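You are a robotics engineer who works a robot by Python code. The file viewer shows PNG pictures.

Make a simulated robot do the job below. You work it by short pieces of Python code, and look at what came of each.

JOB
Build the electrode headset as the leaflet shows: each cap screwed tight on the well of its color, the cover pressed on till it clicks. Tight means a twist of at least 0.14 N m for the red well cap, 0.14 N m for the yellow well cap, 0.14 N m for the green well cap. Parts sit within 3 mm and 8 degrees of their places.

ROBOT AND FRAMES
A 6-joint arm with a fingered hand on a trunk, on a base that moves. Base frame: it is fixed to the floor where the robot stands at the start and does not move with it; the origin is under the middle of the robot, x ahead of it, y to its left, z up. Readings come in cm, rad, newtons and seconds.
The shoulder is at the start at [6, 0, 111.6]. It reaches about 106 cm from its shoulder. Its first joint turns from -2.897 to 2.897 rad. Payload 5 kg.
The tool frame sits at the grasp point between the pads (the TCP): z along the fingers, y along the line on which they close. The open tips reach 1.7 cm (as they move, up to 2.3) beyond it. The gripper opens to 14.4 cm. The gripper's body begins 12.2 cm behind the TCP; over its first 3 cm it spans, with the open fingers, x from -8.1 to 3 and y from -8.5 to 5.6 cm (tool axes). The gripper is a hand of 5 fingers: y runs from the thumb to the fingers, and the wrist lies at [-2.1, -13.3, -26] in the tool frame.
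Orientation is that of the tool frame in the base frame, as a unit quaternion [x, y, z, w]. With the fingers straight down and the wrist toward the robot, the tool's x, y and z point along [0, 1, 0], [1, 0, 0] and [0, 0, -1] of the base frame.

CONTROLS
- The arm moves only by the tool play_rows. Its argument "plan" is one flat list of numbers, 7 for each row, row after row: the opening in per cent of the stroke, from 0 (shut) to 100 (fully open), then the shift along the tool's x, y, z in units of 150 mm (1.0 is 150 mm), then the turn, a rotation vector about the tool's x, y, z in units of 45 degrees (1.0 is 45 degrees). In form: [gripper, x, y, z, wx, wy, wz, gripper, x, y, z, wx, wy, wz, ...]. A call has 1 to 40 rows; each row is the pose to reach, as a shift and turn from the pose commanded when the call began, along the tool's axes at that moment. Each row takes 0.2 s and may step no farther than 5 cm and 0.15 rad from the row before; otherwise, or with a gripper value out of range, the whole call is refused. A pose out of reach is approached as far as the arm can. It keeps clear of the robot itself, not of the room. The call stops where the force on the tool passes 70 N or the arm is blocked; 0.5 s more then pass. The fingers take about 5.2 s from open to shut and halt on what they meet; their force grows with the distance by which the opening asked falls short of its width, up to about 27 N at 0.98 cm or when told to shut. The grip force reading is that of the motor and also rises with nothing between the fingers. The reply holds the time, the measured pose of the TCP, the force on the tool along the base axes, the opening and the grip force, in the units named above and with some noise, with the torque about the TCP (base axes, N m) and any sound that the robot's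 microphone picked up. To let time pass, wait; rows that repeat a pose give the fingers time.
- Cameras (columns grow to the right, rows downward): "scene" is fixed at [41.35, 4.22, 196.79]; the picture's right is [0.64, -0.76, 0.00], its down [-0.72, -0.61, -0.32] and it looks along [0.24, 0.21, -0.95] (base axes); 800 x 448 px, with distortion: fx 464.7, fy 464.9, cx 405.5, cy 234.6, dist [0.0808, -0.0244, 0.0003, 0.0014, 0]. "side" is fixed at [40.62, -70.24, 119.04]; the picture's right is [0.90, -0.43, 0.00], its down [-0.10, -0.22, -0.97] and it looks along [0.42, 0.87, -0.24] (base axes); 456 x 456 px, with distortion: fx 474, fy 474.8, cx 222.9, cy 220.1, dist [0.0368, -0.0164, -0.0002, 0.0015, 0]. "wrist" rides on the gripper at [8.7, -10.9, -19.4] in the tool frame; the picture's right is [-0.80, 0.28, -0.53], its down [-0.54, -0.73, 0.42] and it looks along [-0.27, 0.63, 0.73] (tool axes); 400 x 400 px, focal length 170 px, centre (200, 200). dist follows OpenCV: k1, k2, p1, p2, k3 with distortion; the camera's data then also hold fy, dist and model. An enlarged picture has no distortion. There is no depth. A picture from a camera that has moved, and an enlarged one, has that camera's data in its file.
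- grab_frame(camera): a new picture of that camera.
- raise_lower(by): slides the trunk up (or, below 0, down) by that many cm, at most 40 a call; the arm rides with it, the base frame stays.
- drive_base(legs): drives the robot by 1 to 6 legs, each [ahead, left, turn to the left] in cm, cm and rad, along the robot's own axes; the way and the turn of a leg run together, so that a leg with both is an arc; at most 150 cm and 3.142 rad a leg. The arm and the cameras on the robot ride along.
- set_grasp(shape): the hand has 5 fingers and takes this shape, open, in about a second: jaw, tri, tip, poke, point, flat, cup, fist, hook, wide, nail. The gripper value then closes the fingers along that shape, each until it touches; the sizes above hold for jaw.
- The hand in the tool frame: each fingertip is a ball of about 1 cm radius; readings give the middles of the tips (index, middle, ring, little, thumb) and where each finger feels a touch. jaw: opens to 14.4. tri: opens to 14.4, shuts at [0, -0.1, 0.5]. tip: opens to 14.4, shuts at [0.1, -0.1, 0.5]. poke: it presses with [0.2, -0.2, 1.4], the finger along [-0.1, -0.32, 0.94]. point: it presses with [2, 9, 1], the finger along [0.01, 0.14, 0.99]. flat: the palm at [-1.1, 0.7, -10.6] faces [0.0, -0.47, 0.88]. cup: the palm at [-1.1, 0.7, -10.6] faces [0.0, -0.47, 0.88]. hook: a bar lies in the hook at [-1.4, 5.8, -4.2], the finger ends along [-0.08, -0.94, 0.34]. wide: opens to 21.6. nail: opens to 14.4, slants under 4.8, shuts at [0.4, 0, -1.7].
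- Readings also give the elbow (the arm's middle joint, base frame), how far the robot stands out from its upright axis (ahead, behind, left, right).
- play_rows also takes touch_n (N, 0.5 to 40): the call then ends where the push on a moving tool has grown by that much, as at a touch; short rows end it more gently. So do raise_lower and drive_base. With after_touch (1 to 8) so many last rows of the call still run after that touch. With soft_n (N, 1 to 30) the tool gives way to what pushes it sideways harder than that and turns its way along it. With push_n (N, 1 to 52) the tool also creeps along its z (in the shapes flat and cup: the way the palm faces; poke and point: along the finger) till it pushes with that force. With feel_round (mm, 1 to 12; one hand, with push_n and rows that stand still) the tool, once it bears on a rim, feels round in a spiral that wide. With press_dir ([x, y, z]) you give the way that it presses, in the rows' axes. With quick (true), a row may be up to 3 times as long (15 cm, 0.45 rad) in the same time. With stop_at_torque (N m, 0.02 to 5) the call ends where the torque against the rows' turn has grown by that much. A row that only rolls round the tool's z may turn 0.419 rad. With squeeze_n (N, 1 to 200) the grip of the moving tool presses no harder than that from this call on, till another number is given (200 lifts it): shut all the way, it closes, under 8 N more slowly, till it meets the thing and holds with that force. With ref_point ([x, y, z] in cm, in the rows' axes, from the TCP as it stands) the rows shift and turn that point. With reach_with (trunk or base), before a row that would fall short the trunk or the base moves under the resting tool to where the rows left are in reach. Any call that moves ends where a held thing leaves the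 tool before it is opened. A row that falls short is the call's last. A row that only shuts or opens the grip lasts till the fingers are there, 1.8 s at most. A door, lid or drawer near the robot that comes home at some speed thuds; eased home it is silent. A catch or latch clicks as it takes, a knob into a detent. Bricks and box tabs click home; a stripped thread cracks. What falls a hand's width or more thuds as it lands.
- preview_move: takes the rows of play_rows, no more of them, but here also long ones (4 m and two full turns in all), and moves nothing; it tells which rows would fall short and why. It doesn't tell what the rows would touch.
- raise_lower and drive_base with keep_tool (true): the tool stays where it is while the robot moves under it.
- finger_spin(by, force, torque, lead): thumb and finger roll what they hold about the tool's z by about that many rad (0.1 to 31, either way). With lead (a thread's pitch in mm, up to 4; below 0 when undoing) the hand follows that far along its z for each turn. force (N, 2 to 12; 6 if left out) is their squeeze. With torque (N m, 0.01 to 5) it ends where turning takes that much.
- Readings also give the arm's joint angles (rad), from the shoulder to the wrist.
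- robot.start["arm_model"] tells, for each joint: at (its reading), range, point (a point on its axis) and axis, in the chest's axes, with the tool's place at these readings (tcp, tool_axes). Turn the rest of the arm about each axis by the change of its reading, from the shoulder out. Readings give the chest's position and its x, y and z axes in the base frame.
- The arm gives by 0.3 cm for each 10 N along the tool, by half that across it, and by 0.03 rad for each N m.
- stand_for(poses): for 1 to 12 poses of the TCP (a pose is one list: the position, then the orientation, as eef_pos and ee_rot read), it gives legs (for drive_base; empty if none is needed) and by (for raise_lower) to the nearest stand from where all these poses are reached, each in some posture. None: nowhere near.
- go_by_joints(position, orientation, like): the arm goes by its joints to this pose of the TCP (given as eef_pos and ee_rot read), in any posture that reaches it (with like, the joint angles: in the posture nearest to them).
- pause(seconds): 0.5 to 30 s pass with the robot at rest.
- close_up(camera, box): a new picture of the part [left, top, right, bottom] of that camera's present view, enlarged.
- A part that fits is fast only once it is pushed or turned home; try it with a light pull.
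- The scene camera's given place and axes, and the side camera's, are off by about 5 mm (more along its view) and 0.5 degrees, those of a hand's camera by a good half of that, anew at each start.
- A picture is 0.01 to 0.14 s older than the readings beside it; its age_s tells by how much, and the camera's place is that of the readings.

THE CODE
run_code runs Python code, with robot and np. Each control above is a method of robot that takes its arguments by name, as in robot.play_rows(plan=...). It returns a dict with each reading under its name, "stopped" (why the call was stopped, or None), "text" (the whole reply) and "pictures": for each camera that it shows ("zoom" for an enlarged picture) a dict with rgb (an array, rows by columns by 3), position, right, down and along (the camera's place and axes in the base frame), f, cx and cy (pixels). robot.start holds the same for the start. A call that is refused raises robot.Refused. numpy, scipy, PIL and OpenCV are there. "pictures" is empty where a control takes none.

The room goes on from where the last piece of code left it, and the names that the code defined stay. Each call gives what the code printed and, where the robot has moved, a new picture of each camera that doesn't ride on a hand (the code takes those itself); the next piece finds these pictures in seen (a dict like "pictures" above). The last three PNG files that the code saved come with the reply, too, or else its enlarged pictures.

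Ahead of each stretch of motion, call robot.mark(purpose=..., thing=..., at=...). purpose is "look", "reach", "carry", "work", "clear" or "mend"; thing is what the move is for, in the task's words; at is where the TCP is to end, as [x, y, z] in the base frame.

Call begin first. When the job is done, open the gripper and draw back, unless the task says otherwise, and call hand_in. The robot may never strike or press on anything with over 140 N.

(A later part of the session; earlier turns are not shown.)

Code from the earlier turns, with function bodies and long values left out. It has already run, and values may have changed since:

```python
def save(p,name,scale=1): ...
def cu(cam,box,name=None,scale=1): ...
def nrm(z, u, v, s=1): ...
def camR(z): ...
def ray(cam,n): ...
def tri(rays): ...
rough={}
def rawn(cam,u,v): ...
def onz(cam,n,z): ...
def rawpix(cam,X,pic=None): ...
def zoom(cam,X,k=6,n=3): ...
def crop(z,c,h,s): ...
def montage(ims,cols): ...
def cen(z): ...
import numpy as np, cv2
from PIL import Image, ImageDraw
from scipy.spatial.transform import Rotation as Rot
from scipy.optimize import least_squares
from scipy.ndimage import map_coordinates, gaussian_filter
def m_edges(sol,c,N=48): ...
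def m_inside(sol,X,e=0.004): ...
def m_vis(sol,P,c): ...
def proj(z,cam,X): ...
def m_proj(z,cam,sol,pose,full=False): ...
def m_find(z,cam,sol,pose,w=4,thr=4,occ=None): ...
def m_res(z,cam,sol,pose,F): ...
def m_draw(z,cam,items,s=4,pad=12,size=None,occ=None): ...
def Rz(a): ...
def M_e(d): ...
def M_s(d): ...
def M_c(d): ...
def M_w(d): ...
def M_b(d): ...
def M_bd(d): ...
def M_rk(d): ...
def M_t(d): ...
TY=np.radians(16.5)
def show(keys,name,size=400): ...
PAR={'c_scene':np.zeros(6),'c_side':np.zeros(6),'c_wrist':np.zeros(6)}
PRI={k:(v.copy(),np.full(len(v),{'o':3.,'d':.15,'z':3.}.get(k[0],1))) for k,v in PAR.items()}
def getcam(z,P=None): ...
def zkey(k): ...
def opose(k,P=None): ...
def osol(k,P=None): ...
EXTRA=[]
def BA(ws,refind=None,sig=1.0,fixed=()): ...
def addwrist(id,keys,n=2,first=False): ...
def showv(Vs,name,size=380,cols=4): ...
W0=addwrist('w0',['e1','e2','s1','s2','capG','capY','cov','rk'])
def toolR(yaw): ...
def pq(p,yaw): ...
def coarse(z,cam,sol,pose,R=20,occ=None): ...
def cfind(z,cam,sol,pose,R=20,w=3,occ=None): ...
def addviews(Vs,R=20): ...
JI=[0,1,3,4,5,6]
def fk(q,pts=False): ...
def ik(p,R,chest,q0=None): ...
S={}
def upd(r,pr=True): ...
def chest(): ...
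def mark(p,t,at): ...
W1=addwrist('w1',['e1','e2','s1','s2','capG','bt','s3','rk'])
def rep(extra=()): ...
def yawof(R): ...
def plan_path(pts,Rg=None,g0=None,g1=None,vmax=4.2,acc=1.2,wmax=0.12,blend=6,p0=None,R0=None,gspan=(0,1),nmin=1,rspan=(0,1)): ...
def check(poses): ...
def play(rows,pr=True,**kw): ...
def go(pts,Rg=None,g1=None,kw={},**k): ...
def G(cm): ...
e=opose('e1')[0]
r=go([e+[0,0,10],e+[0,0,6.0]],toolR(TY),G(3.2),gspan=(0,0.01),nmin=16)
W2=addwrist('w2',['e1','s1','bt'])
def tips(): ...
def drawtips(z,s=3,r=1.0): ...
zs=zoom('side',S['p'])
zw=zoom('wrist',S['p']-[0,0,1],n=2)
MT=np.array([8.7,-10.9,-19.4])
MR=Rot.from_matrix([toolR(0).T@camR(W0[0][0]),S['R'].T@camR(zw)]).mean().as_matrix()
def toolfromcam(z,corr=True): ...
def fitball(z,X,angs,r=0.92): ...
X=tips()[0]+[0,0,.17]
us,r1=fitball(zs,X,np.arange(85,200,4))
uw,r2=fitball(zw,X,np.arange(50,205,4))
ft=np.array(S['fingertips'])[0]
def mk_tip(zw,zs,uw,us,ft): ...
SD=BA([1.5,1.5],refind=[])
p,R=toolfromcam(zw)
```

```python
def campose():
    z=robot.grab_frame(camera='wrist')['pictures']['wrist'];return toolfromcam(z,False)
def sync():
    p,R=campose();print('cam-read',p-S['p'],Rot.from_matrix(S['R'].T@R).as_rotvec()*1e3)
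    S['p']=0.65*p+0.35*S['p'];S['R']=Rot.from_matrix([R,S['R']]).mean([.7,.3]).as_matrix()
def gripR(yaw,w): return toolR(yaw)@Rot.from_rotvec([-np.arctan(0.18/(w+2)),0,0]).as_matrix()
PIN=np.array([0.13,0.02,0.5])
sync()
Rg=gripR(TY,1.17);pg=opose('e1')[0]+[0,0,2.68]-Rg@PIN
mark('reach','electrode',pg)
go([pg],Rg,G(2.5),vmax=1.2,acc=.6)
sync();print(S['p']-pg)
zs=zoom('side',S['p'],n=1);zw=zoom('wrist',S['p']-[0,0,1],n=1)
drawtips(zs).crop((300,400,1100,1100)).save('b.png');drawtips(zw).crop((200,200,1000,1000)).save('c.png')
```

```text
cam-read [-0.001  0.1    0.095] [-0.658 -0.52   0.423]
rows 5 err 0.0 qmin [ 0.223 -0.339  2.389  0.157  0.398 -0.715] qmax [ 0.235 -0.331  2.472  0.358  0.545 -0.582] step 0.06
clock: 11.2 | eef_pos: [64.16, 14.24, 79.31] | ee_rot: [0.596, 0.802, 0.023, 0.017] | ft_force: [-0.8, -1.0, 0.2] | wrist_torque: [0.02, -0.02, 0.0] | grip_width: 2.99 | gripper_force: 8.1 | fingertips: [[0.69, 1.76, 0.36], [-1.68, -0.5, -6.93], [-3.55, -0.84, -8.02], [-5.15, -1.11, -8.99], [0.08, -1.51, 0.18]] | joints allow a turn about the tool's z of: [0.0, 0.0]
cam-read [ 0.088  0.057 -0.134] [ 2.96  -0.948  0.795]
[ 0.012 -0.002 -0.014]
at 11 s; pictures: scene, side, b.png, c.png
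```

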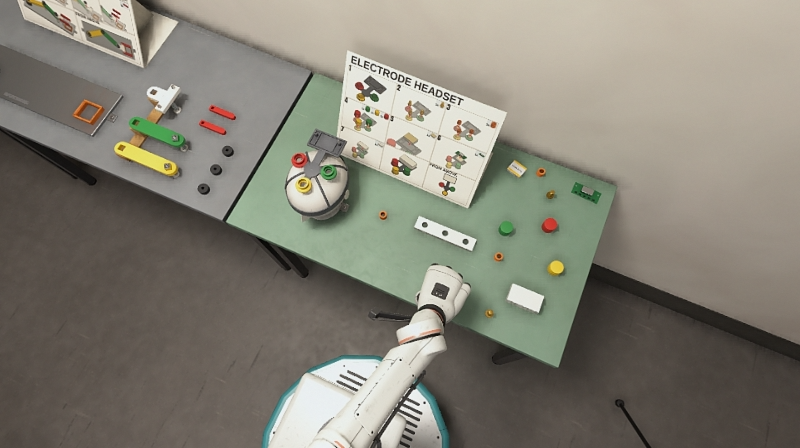

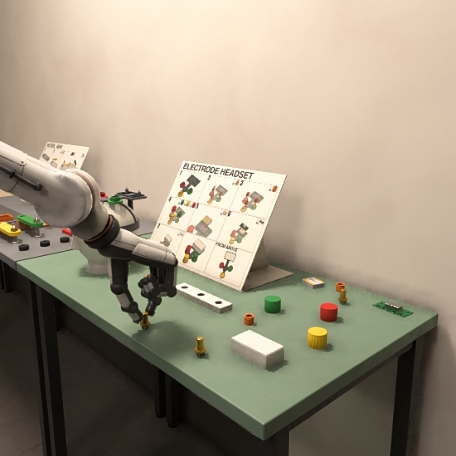

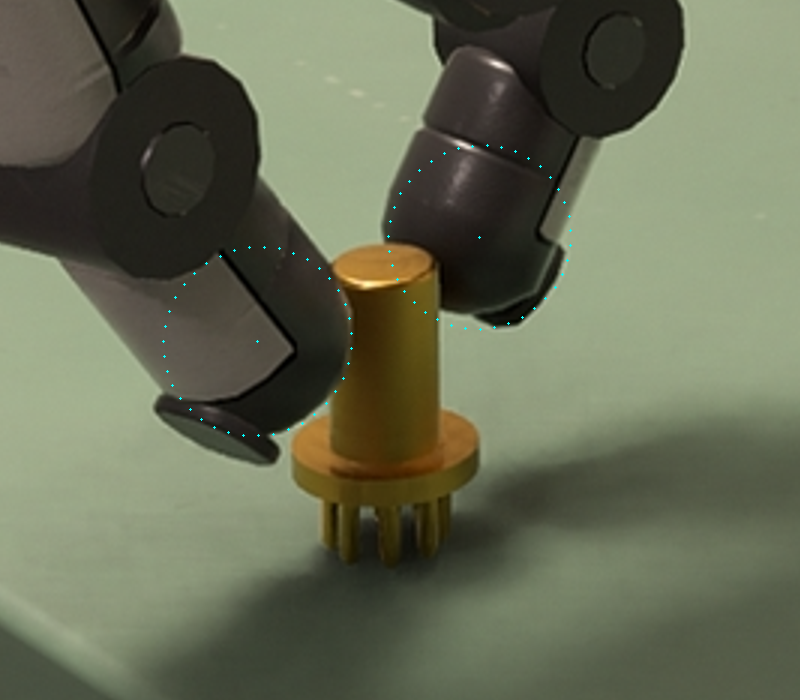

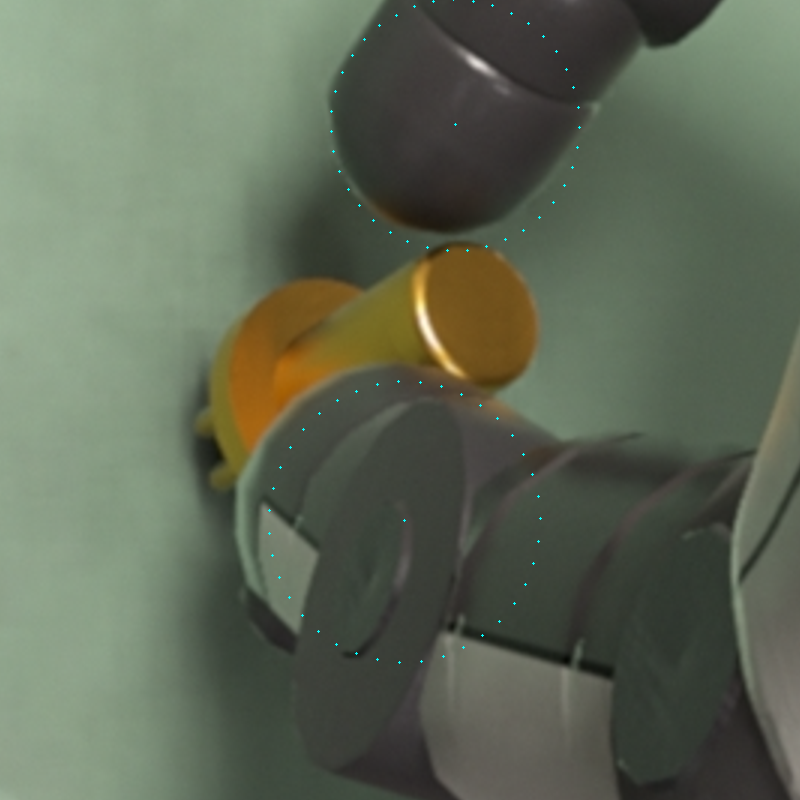

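```python
print(S['text']);print([k for k in S])
def hand_occ():
    f=np.array(S['fingertips']);p,R=S['p'].copy(),S['R'].copy()
    C=[f[0]+np.array([0,.45,-.9])*t for t in np.arange(0,6,.5)]+[f[4]+np.array([0.1,-.6,-.8])*t for t in np.arange(0,7,.5)]
    rr=np.r_[[1.02]*4,[1.3]*8,[1.15]*3,[1.45]*11];C=p+np.array(C)@R.T
    def occ(W,c):
        d=c-W;d/=np.linalg.norm(d,axis=1)[:,None];v=C[None]-W[:,None];t=np.maximum((v*d[:,None]).sum(2),0)
        return (np.linalg.norm(v-t[...,None]*d[:,None],axis=2)<rr).any(1)
    return occ
def fitpose(sol,pose,zs,occ=None,ws=(6,4,3,2,1.5,1.5),sp=(.4,.4,.4),sr=(.15,.15,.15),R=0,cams=None,pivot=(0,0,0)):
    cams=cams or [getcam(z) for z in zs];x=np.zeros(6);pv=np.array(pivot,float)
    def mk(x):
        Rn=Rot.from_rotvec(x[3:]).as_matrix()@pose[1];return pose[0]+x[:3]+pose[1]@pv-Rn@pv,Rn
    sg=np.r_[sp,sr]
    for i,w in enumerate(ws):
        if i==0 and R: F=[cfind(z,c,sol,mk(x),R,3,occ)[0] for z,c in zip(zs,cams)]
        else: F=[m_find(z,c,sol,mk(x),w*(1.6 if z['cam']=='wrist' else 1),z.get('thr',2.5),occ) for z,c in zip(zs,cams)]
        def res(x): return np.concatenate([m_res(z,c,sol,mk(x),f)*(0.6 if z['cam']=='wrist' else 1) for z,c,f in zip(zs,cams,F)])
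        for it in range(3):
            r=res(x);Wt=1/np.sqrt(1+(r/(max(.5,w/4) if not(i==0 and R and it==0) else 30))**2)
            s=least_squares(lambda x:np.r_[res(x)*Wt/0.8,x/sg],x,max_nfev=3);x=s.x
    sd=np.sqrt(np.diag(np.linalg.inv(s.jac.T@s.jac)))
    print('fit n',[int(f['ok'].sum()) for f in F],'med',round(float(np.median(np.abs(res(x)))),2),'shift',x[:3],'sd',sd[:3],'tilt deg',np.degrees(mk(x)[1][:2,2]),'sd',np.degrees(sd[3:]))
    return mk(x)
occ=hand_occ();pe=fitpose(osol('e1'),opose('e1'),[zs,zw],occ)
montage([m_draw(z,getcam(z),[(osol('e1'),pe)],size=500,occ=occ) for z in (zs,zw)],2).save('a.png')
save(zoom('side',S['p']+[0,0,4],k=4,n=1),'b.png',2)
print(S['R'].T@(pe[0]+pe[1]@[0,0,2.7]-S['p']))
```

```text
clock: 11.2
eef_pos: [64.16, 14.24, 79.31]
ee_rot: [0.596, 0.802, 0.023, 0.017]
ft_force: [-0.8, -1.0, 0.2]
wrist_torque: [0.02, -0.02, 0.0]
grip_width: 2.99
gripper_force: 8.1
shape: tip
fingertips: [[0.69, 1.76, 0.36], [-1.68, -0.5, -6.93], [-3.55, -0.84, -8.02], [-5.15, -1.11, -8.99], [0.08, -1.51, 0.18]]
joint angles: [0.241, -0.335, 0.0, 2.471, 0.367, 0.408, -0.735]
elbow: [13.96, 6.06, 123.27]
joints allow a turn about the tool's z of: [0.0, 0.0]
trunk travel left (down, up): [-29.5, 29.5]
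robot x, y, heading: [16.05, 4.98, 0.287]
stands out: [54.4, 31.9, 31.9, 31.9]
chest position: [16.09, 4.77, 88.59]
chest axes: [[0.9583, 0.2859, -0.0002], [-0.2859, 0.9583, -0.0003], [0.0001, 0.0004, 1.0]]
['stopped', 'text', 'clock', 'eef_pos', 'ee_rot', 'ft_force', 'wrist_torque', 'grip_width', 'gripper_force', 'shape', 'fingertips', 'joint angles', 'elbow', 'trunk travel left (down, up)', 'robot x, y, heading', 'stands out', 'chest position', 'chest axes', 'pictures', 'p', 'R', 'g', "joints allow a turn about the tool's z of"]
fit n [106, 88] med 0.24 shift [0.027 0.037 0.   ] sd [0.01  0.014 0.005] tilt deg [1.442 0.803] sd [0.286 0.264 2.24 ]
[0.18  0.125 0.472]
at 11 s; pictures: a.png, b.png
```

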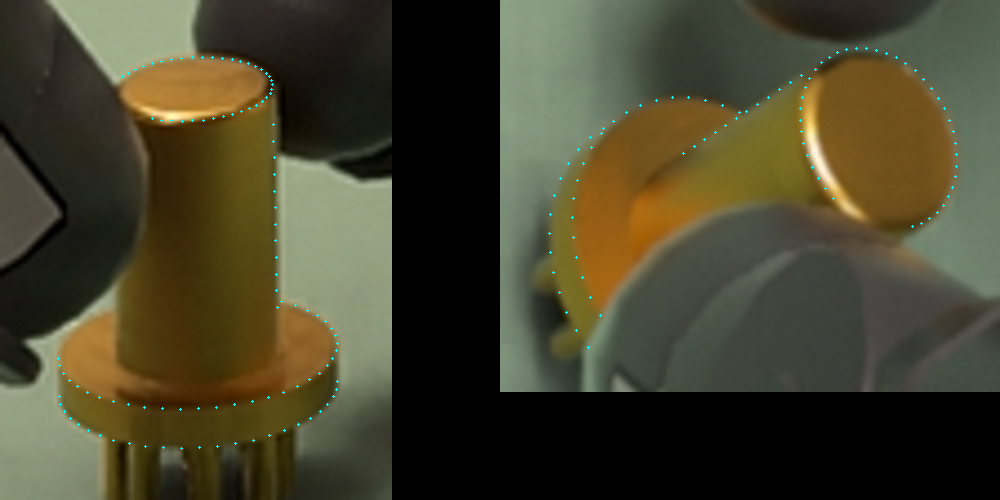

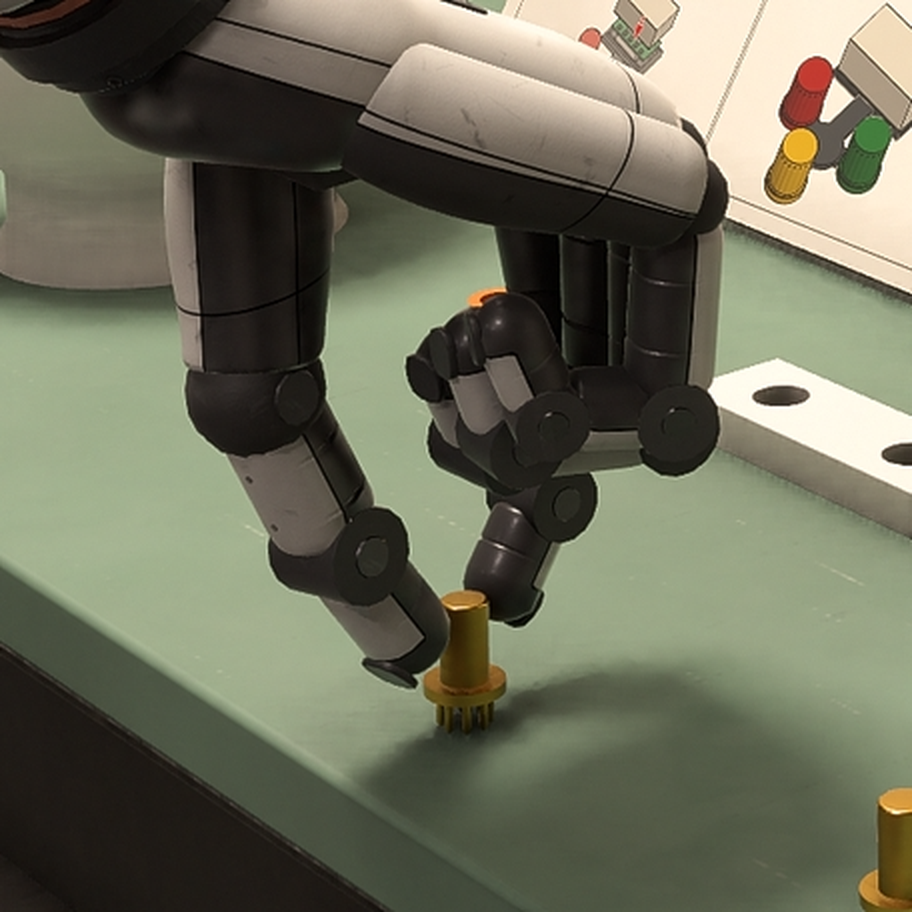

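```python
def rel(d,g=None,rv=(0,0,0),tool=False):
    d=np.array(d,float);d=d if tool else S['R'].T@d
    return [S['g'] if g is None else g,*(d/15),*(np.array(rv)/(np.pi/4))]
d=[-0.17,0,0.1]
play([rel(d,tool=True),rel(d,0,tool=True),rel(d,0,tool=True),rel(d,0,tool=True)],squeeze_n=12)
def look(sol,pose,n=2,name='a.png',cams=('side','wrist'),**k):
    c=pose[0]+pose[1]@[0,0,1.2];zs=[zoom(cm,c,n=n) for cm in cams];occ=hand_occ()
    p=fitpose(sol,pose,zs,occ,**k)
    montage([m_draw(z,getcam(z),[(sol,p)],size=600,pad=40,occ=occ) for z in zs],len(zs)).save(name);return p
sync();pe=look(osol('e1'),pe);print(S['R'].T@(pe[0]+pe[1]@[0,0,2.7]-S['p']))
```

```text
clock: 12.4 | eef_pos: [64.27, 14.06, 79.3] | ee_rot: [0.597, 0.802, 0.023, 0.017] | ft_force: [0.2, 1.0, 0.1] | mean force: [0.08, 0.1, 0.32] | wrist_torque: [0.01, 0.01, 0.02] | grip_width: 1.51 | gripper_force: 0.1 | fingertips: [[0.29, 2.19, 0.54], [-1.41, -0.58, -6.89], [-3.52, -1.06, -7.99], [-5.05, -1.22, -8.95], [0.01, -1.38, 0.4]] | joints allow a turn about the tool's z of: [0.0, 0.0] | stopped in row 4: the held thing left the tool; the commanded pose is now the measured one
cam-read [ 0.039 -0.085 -0.085] [ 3.4   -1.44  -0.034]
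fit n [26, 17] med 0.55 shift [-0.049  0.135 -0.05 ] sd [0.023 0.035 0.013] tilt deg [ 2.733 -1.56 ] sd [0.824 0.533 8.588]
[0.483 0.143 0.547]
at 13 s; pictures: scene, side, a.png
```

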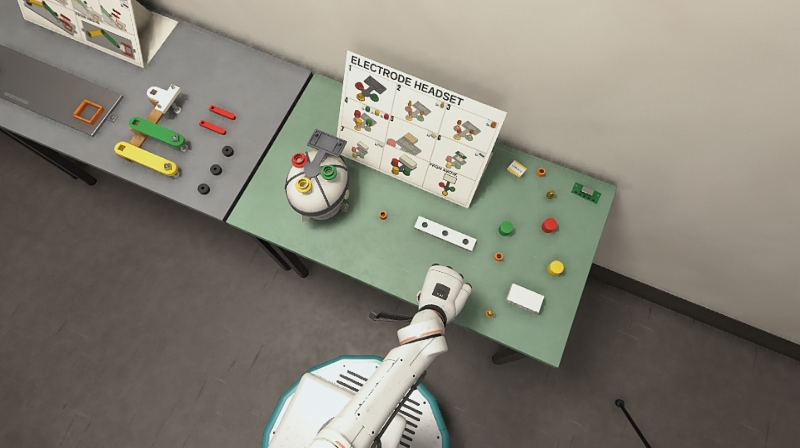

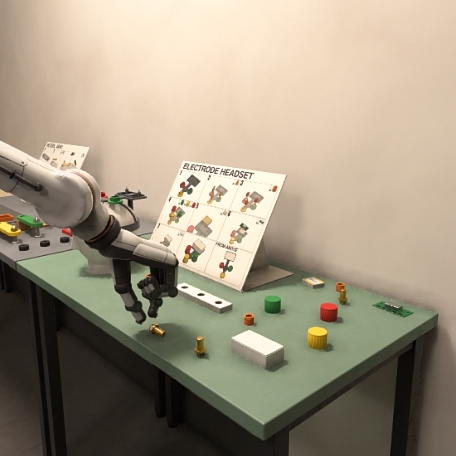

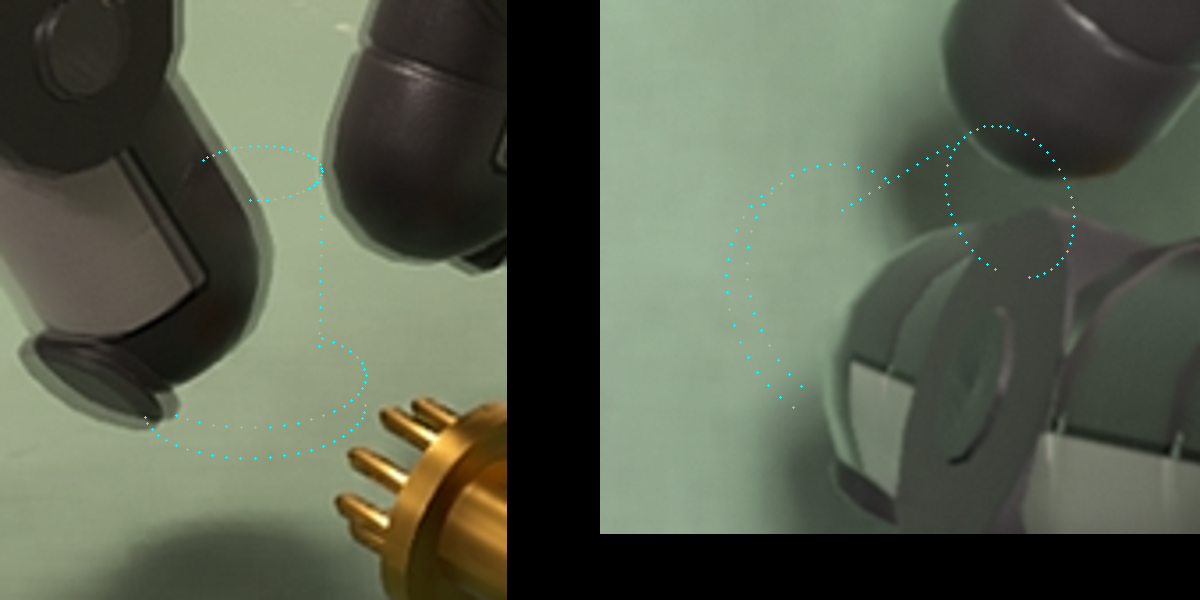

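```python
zs=zoom('side',opose('e1')[0]+[1,-2,3],k=4,n=1);save(zs,'a.png',2)
zw=zoom('wrist',opose('e1')[0]+[0,0,1],k=3,n=1);save(zw,'b.png',2)
```

```text
at 13 s; pictures: a.png, b.png
```

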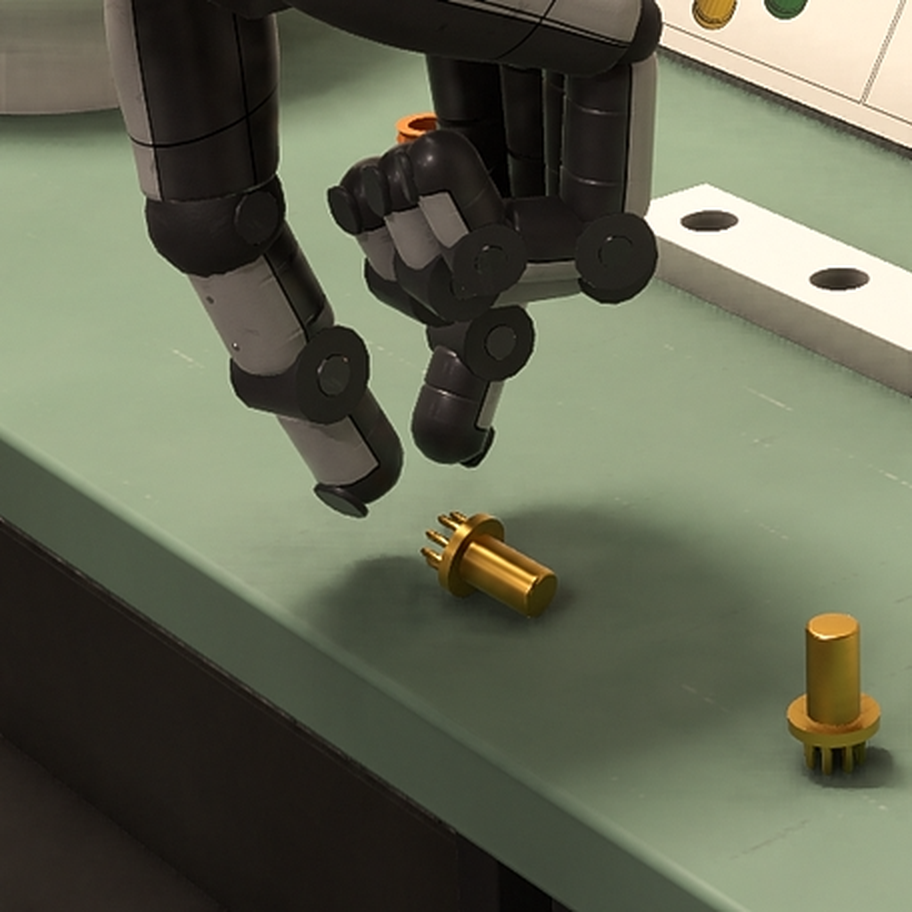

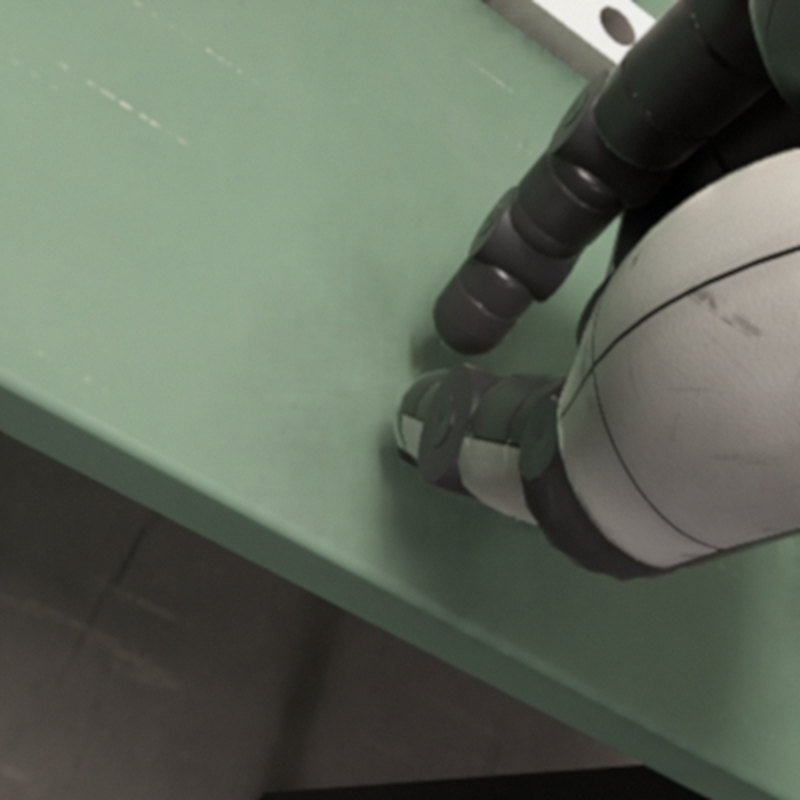

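```python
e=opose('e2')[0]
mark('reach','electrode',e+[0,0,3.1])
S['g']=G(1.4)
r=go([S['p']+[0,0,4],e+[0,0,7.0]],gripR(TY,1.17),kw=dict(squeeze_n=4),blend=3)
zl=[zoom('side',[65.5,10,77]),zoom('scene',[65.5,10,77]),zoom('wrist',[65.5,10,77])]
montage([crop(z,cen(z),(130,130),2) for z in zl],3).save('a.png')
```

```text
rows 8 err 0.0 qmin [ 0.245 -0.364  2.206  0.275  0.429 -1.331] qmax [ 0.639 -0.144  2.458  0.548  0.712 -0.681] step 0.2
clock: 14.8 | eef_pos: [69.93, 0.08, 83.05] | ee_rot: [0.596, 0.803, 0.024, 0.016] | ft_force: [-0.1, -0.8, -0.5] | wrist_torque: [0.02, -0.02, 0.03] | grip_width: 1.37 | gripper_force: 0.1 | fingertips: [[0.09, 1.72, 0.62], [-1.2, -0.43, -6.68], [-3.54, -1.02, -7.74], [-5.24, -1.14, -8.74], [0.03, -1.82, 0.35]] | joints allow a turn about the tool's z of: [0.175, -1.571]
at 15 s; pictures: scene, side, a.png
```

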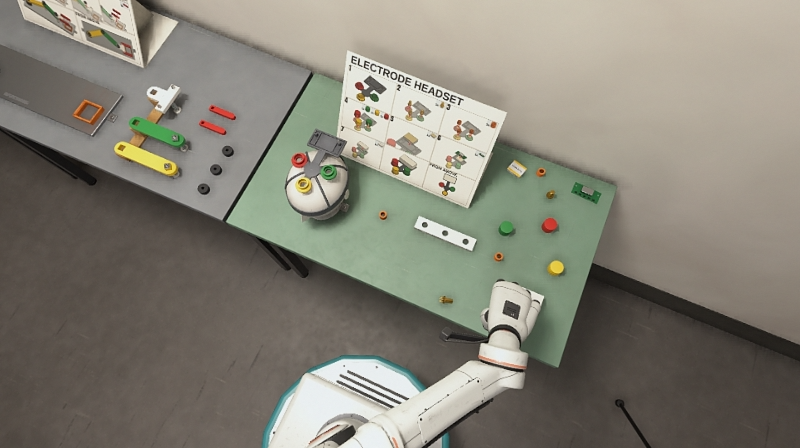

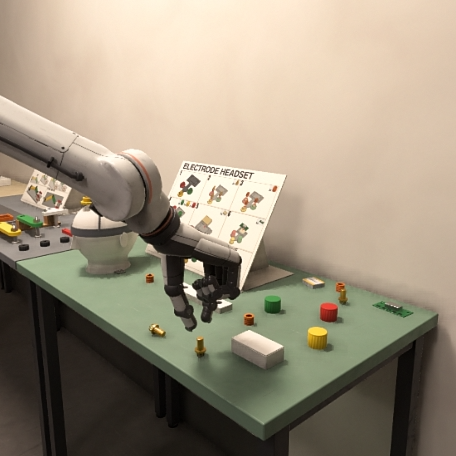

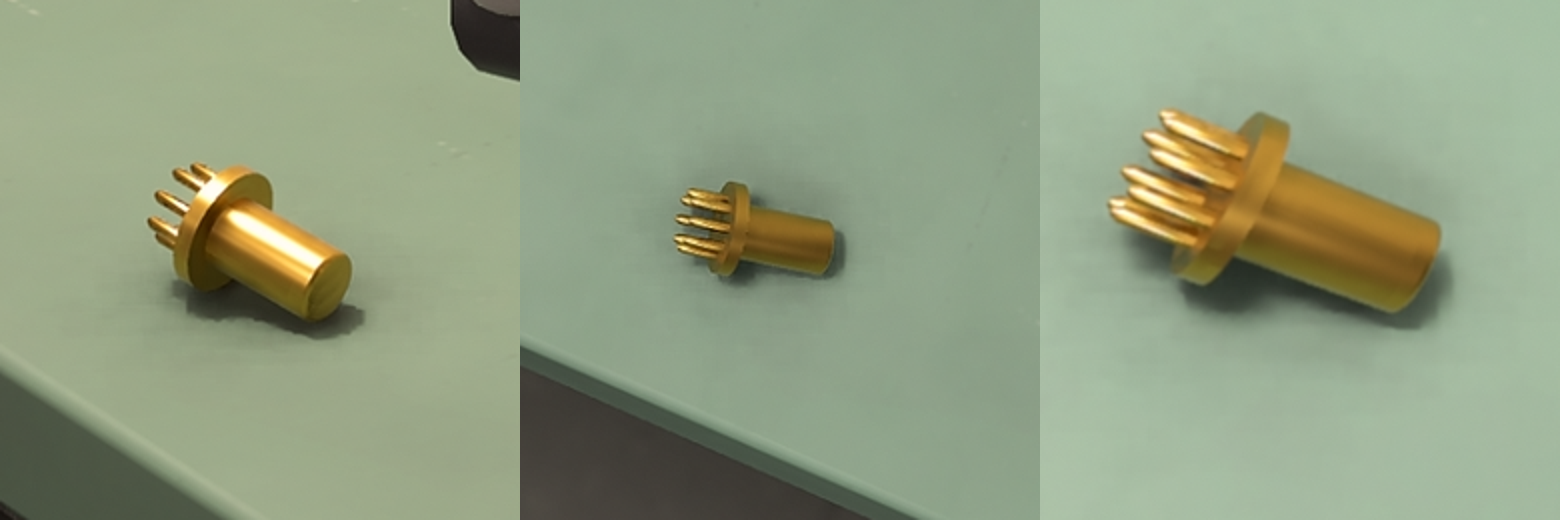

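```python
d=rough['e1']
V3=addwrist('w3',['e2','s1','s2','rk']);SD=addviews(V3);rep(('o_e2','o_wG'));showv(V3,'a.png')
def usecam(V):
    p,R=toolfromcam(V[0][0]);print('pose-read',p-S['p']);S['p'],S['R']=p,R
usecam(V3)
PIN=np.array([0.15,0.0,0.48])
Rg=gripR(TY,1.17);pg=opose('e2')[0]+[0,0,2.6]-Rg@PIN
go([pg],Rg,G(2.4),vmax=.9,acc=.35,gspan=(0,.01))
sync();print(S['p']-pg)
def seetips():
    zs=zoom('side',S['p'],n=1);zw=zoom('wrist',S['p']+S['R']@[0,0,1],n=1)
    montage([drawtips(zs).crop((300,350,1100,1150)),drawtips(zw).crop((200,200,1000,1000))],2).save('b.png');return zs,zw
seetips();
```

```text
e2 [2 4]; s1 [12 13]; s2 [2 6]; rk [5 8]; 
c_scene [ 0.122 -0.345 -0.912 -1.141 -0.864  0.37 ] [0.097 0.101 0.137]
c_side [-0.02   0.323 -0.034  5.866  0.813  3.249] [0.138 0.042 0.109]
c_wrist [-0.31  -0.043  0.005 -5.752  4.08  -2.074] [0.025 0.035 0.043]
o_e2 [70.008  0.069  0.   ] [0.034 0.033 3.   ]
o_wG [68.134 51.34   0.   ] [0.087 0.067 3.   ]
z_table [75.959] [0.041]
z_w [95.922] [0.036]
z_t [95.314] [0.038]
v_w0 [ 0.049  0.01   0.023 -1.478  2.039  0.143]
v_w1 [-0.046  0.026  0.038 -0.096 -0.002 -0.524]
v_w2 [ 0.015  0.028  0.093 -1.568 -0.183  0.332]
v_w3 [-0.006 -0.029 -0.052  1.979 -0.825 -0.122]
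pose-read [ 0.029  0.12  -0.13 ]
rows 7 err 0.0 qmin [ 0.641 -0.139  2.21   0.562  0.625 -1.454] qmax [ 0.643 -0.088  2.258  0.692  0.712 -1.349] step 0.03
clock: 16.6 | eef_pos: [70.03, -0.2, 79.33] | ee_rot: [0.599, 0.8, 0.021, 0.019] | ft_force: [0.1, -0.4, -0.4] | wrist_torque: [0.02, -0.01, -0.03] | grip_width: 2.34 | gripper_force: 0.1 | fingertips: [[0.1, 2.12, 0.66], [-1.2, -0.43, -6.68], [-3.54, -1.02, -7.74], [-5.24, -1.14, -8.74], [-0.12, -2.28, 0.42]] | joints allow a turn about the tool's z of: [0.175, -1.571]
cam-read [ 0.053  0.055 -0.273] [ 2.436 -1.768  2.019]
[ 0.039 -0.082  0.114]
at 17 s; pictures: scene, side, a.png, b.png
```

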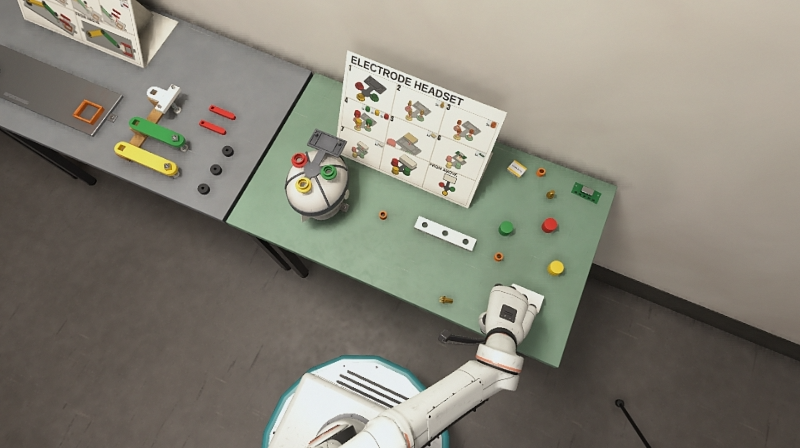

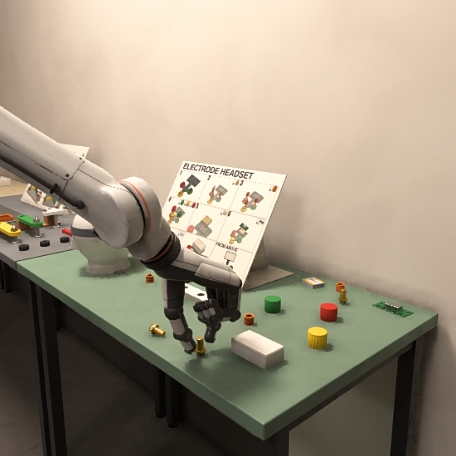

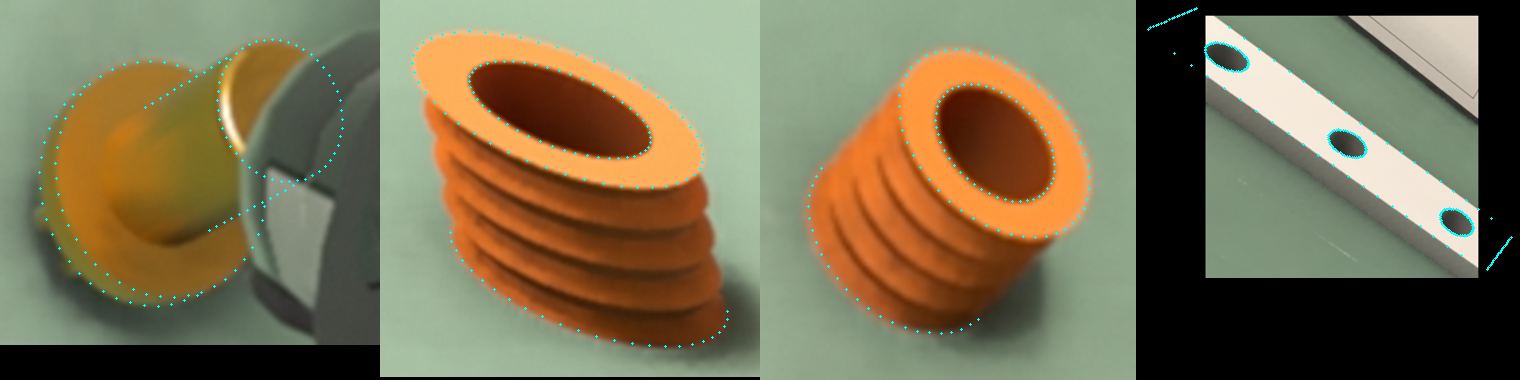

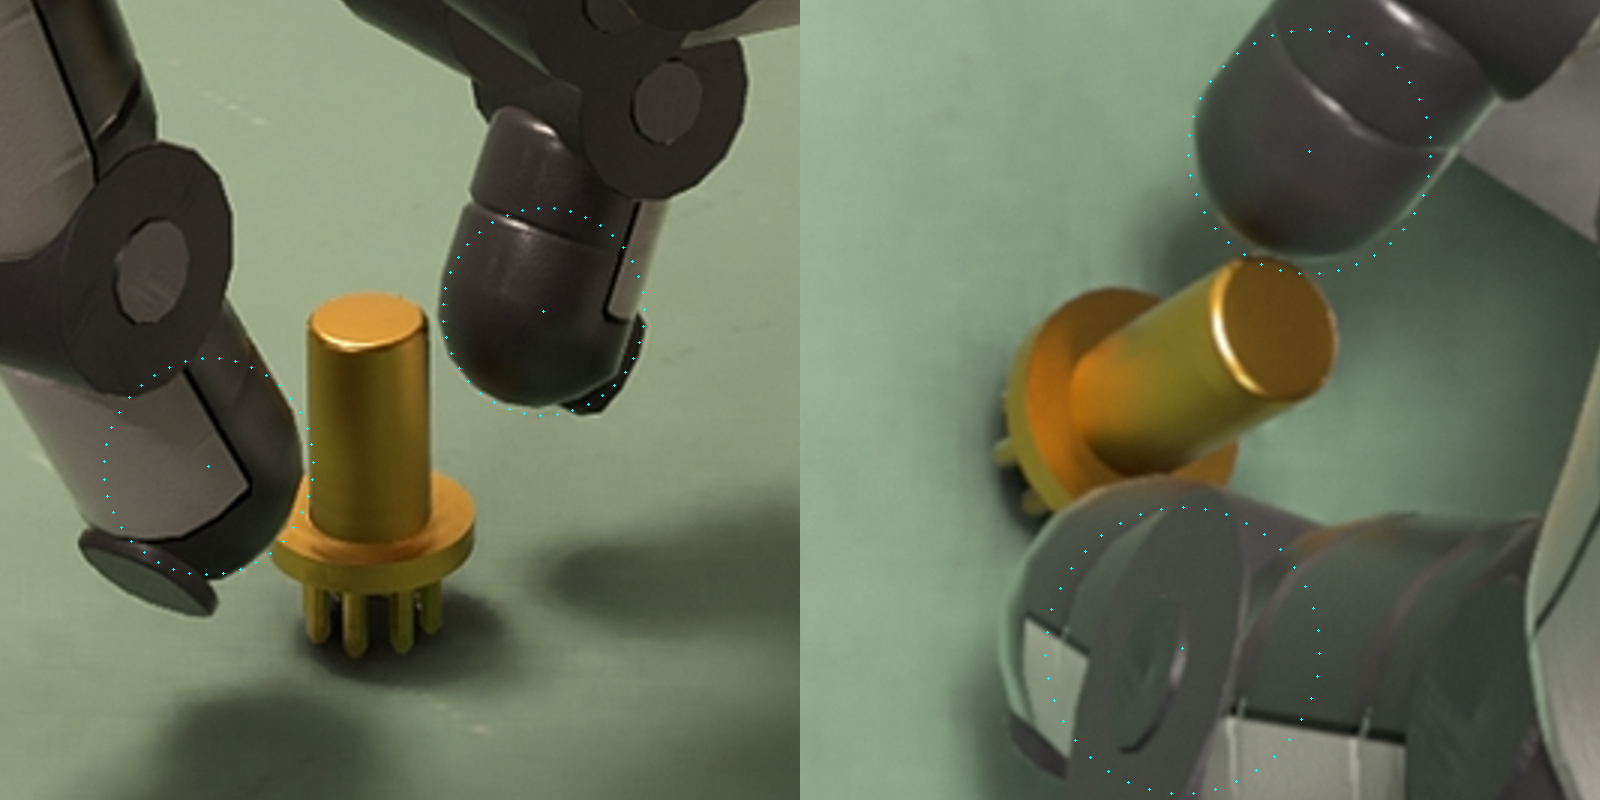

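```python
play([rel([0,0,0],0)],'full',squeeze_n=4)
sync();pe=look(osol('e2'),opose('e2'));print(S['R'].T@(pe[0]+pe[1]@[0,0,2.6]-S['p']))
```

```text
clock: 17.9
eef_pos: [70.03, -0.2, 79.37]
ee_rot: [0.599, 0.8, 0.021, 0.019]
ft_force: [-0.8, -0.8, 1.7]
mean force: [-0.16, -0.21, 0.36]
wrist_torque: [-0.01, 0.02, -0.01]
grip_width: 0.45
gripper_force: 3.9
shape: tip
fingertips: [[0.15, 1.29, 0.64], [-1.18, -0.45, -7.38], [-3.5, -1.02, -8.41], [-5.05, -1.08, -9.32], [-0.05, -1.62, 0.42]]
touch: [[0.22, 0.52, 0.61], -, -, -, [0.0, -0.68, 0.53]]
joint angles: [0.644, -0.096, 0.0, 2.26, 0.682, 0.623, -1.443]
elbow: [22.25, 6.36, 124.21]
joints allow a turn about the tool's z of: [0.175, -1.571]
trunk travel left (down, up): [-29.5, 29.5]
robot x, y, heading: [16.05, 4.98, 0.287]
stands out: [55.5, 31.9, 31.9, 31.9]
chest position: [16.11, 4.74, 88.59]
chest axes: [[0.9583, 0.2858, -0.0004], [-0.2858, 0.9583, 0.0001], [0.0004, 0.0, 1.0]]
cam-read [ 0.051  0.062 -0.276] [ 1.986 -1.943  2.225]
fit n [80, 75] med 0.43 shift [-0.163  0.019  0.011] sd [0.011 0.016 0.005] tilt deg [ 3.439 -0.646] sd [0.411 0.29  8.575]
[ 0.231 -0.033  0.623]
at 18 s; pictures: scene, side, a.png
```

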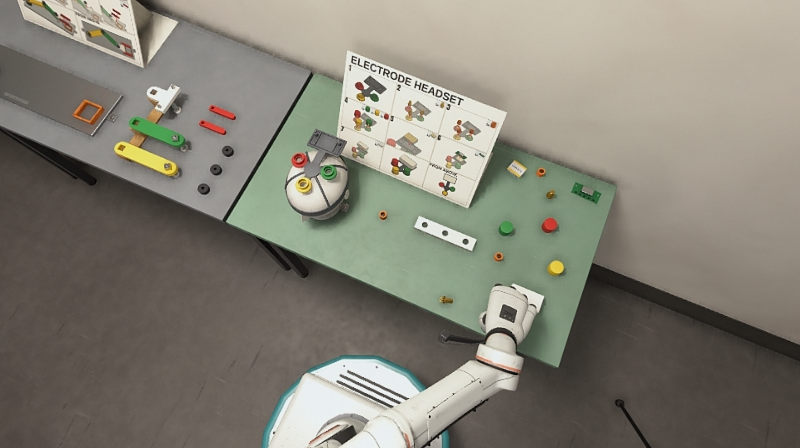

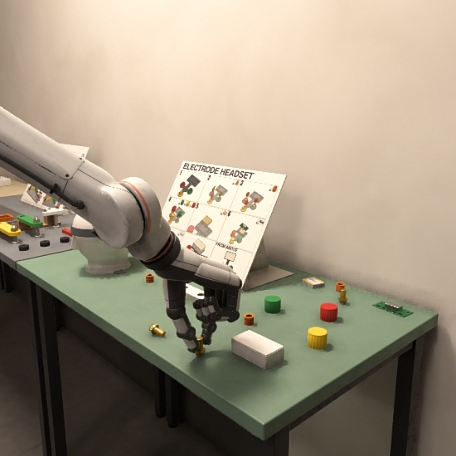

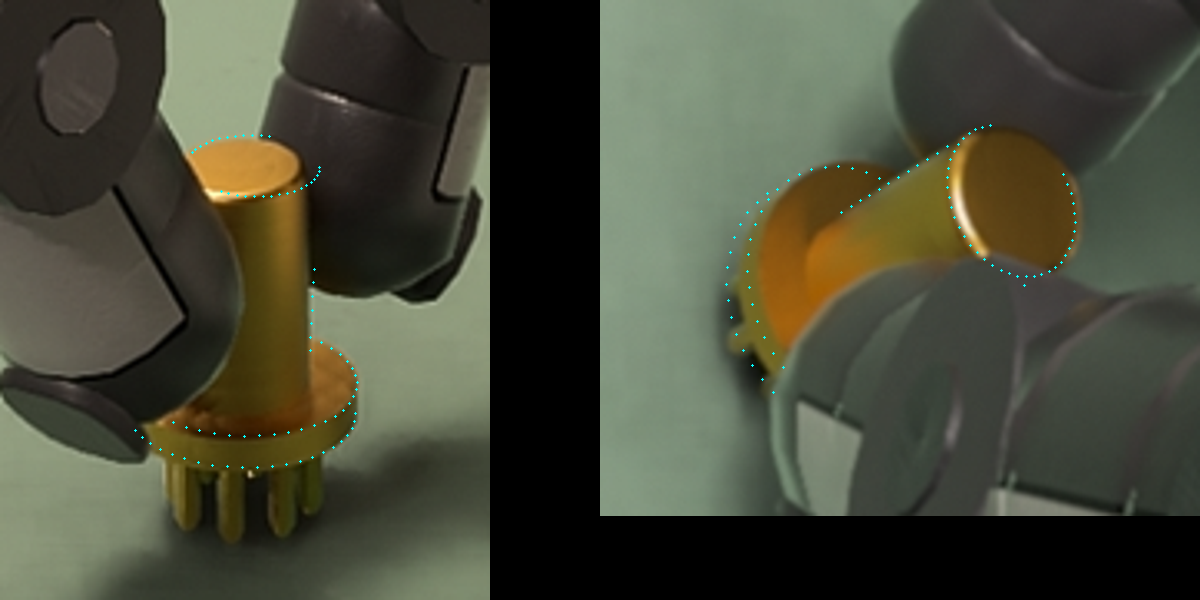

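```python
HELD=(np.array([0.11,-0.08,0.57])+S['R'].T@np.array([0,0,-2.65]),S['R'].T.copy())
def heldpose(): return S['p']+S['R']@HELD[0],S['R']@HELD[1]
w=opose('wG')[0];Rg=S['R'].copy();pg=w+[0,0,0.8]-Rg@HELD[0]
mark('carry','electrode',pg-[0,0,2.5])
go([S['p']+[0,0,14],pg+[3,-12,7],pg+[0,0,5],pg],Rg,blend=8)
sync()
zh=[zoom('side',w+[0,0,1]),zoom('wrist',w+[0,0,1])]
montage([m_draw(z,getcam(z),[(osol('e1'),heldpose()),(osol('wG'),opose('wG'))],size=700,pad=30) for z in zh],2).save('a.png')
save(robot.grab_frame(camera='wrist')['pictures']['wrist'],'b.png',2)
```

```text
rows 20 err 0.0 qmin [-0.58  -0.285  1.35  -0.768  0.636 -1.408] qmax [0.639 0.172 2.247 0.646 1.251 0.423] step 0.16
clock: 22.9 | eef_pos: [68.04, 51.16, 100.13] | ee_rot: [0.599, 0.8, 0.021, 0.019] | ft_force: [0.6, -0.2, -0.2] | wrist_torque: [0.01, 0.0, -0.01] | grip_width: 0.55 | gripper_force: 3.8 | fingertips: [[0.24, 1.24, 0.62], [-1.22, -0.54, -7.78], [-3.6, -0.84, -8.95], [-5.15, -0.9, -9.78], [-0.05, -1.62, 0.42]] | touch: [[0.2, 0.46, 0.59], -, -, -, [0.03, -0.65, 0.51]] | joints allow a turn about the tool's z of: [1.222, -1.92]
cam-read [ 0.088  0.012 -0.173] [ 1.561 -1.691  1.947]
at 23 s; pictures: scene, side, a.png, b.png
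```

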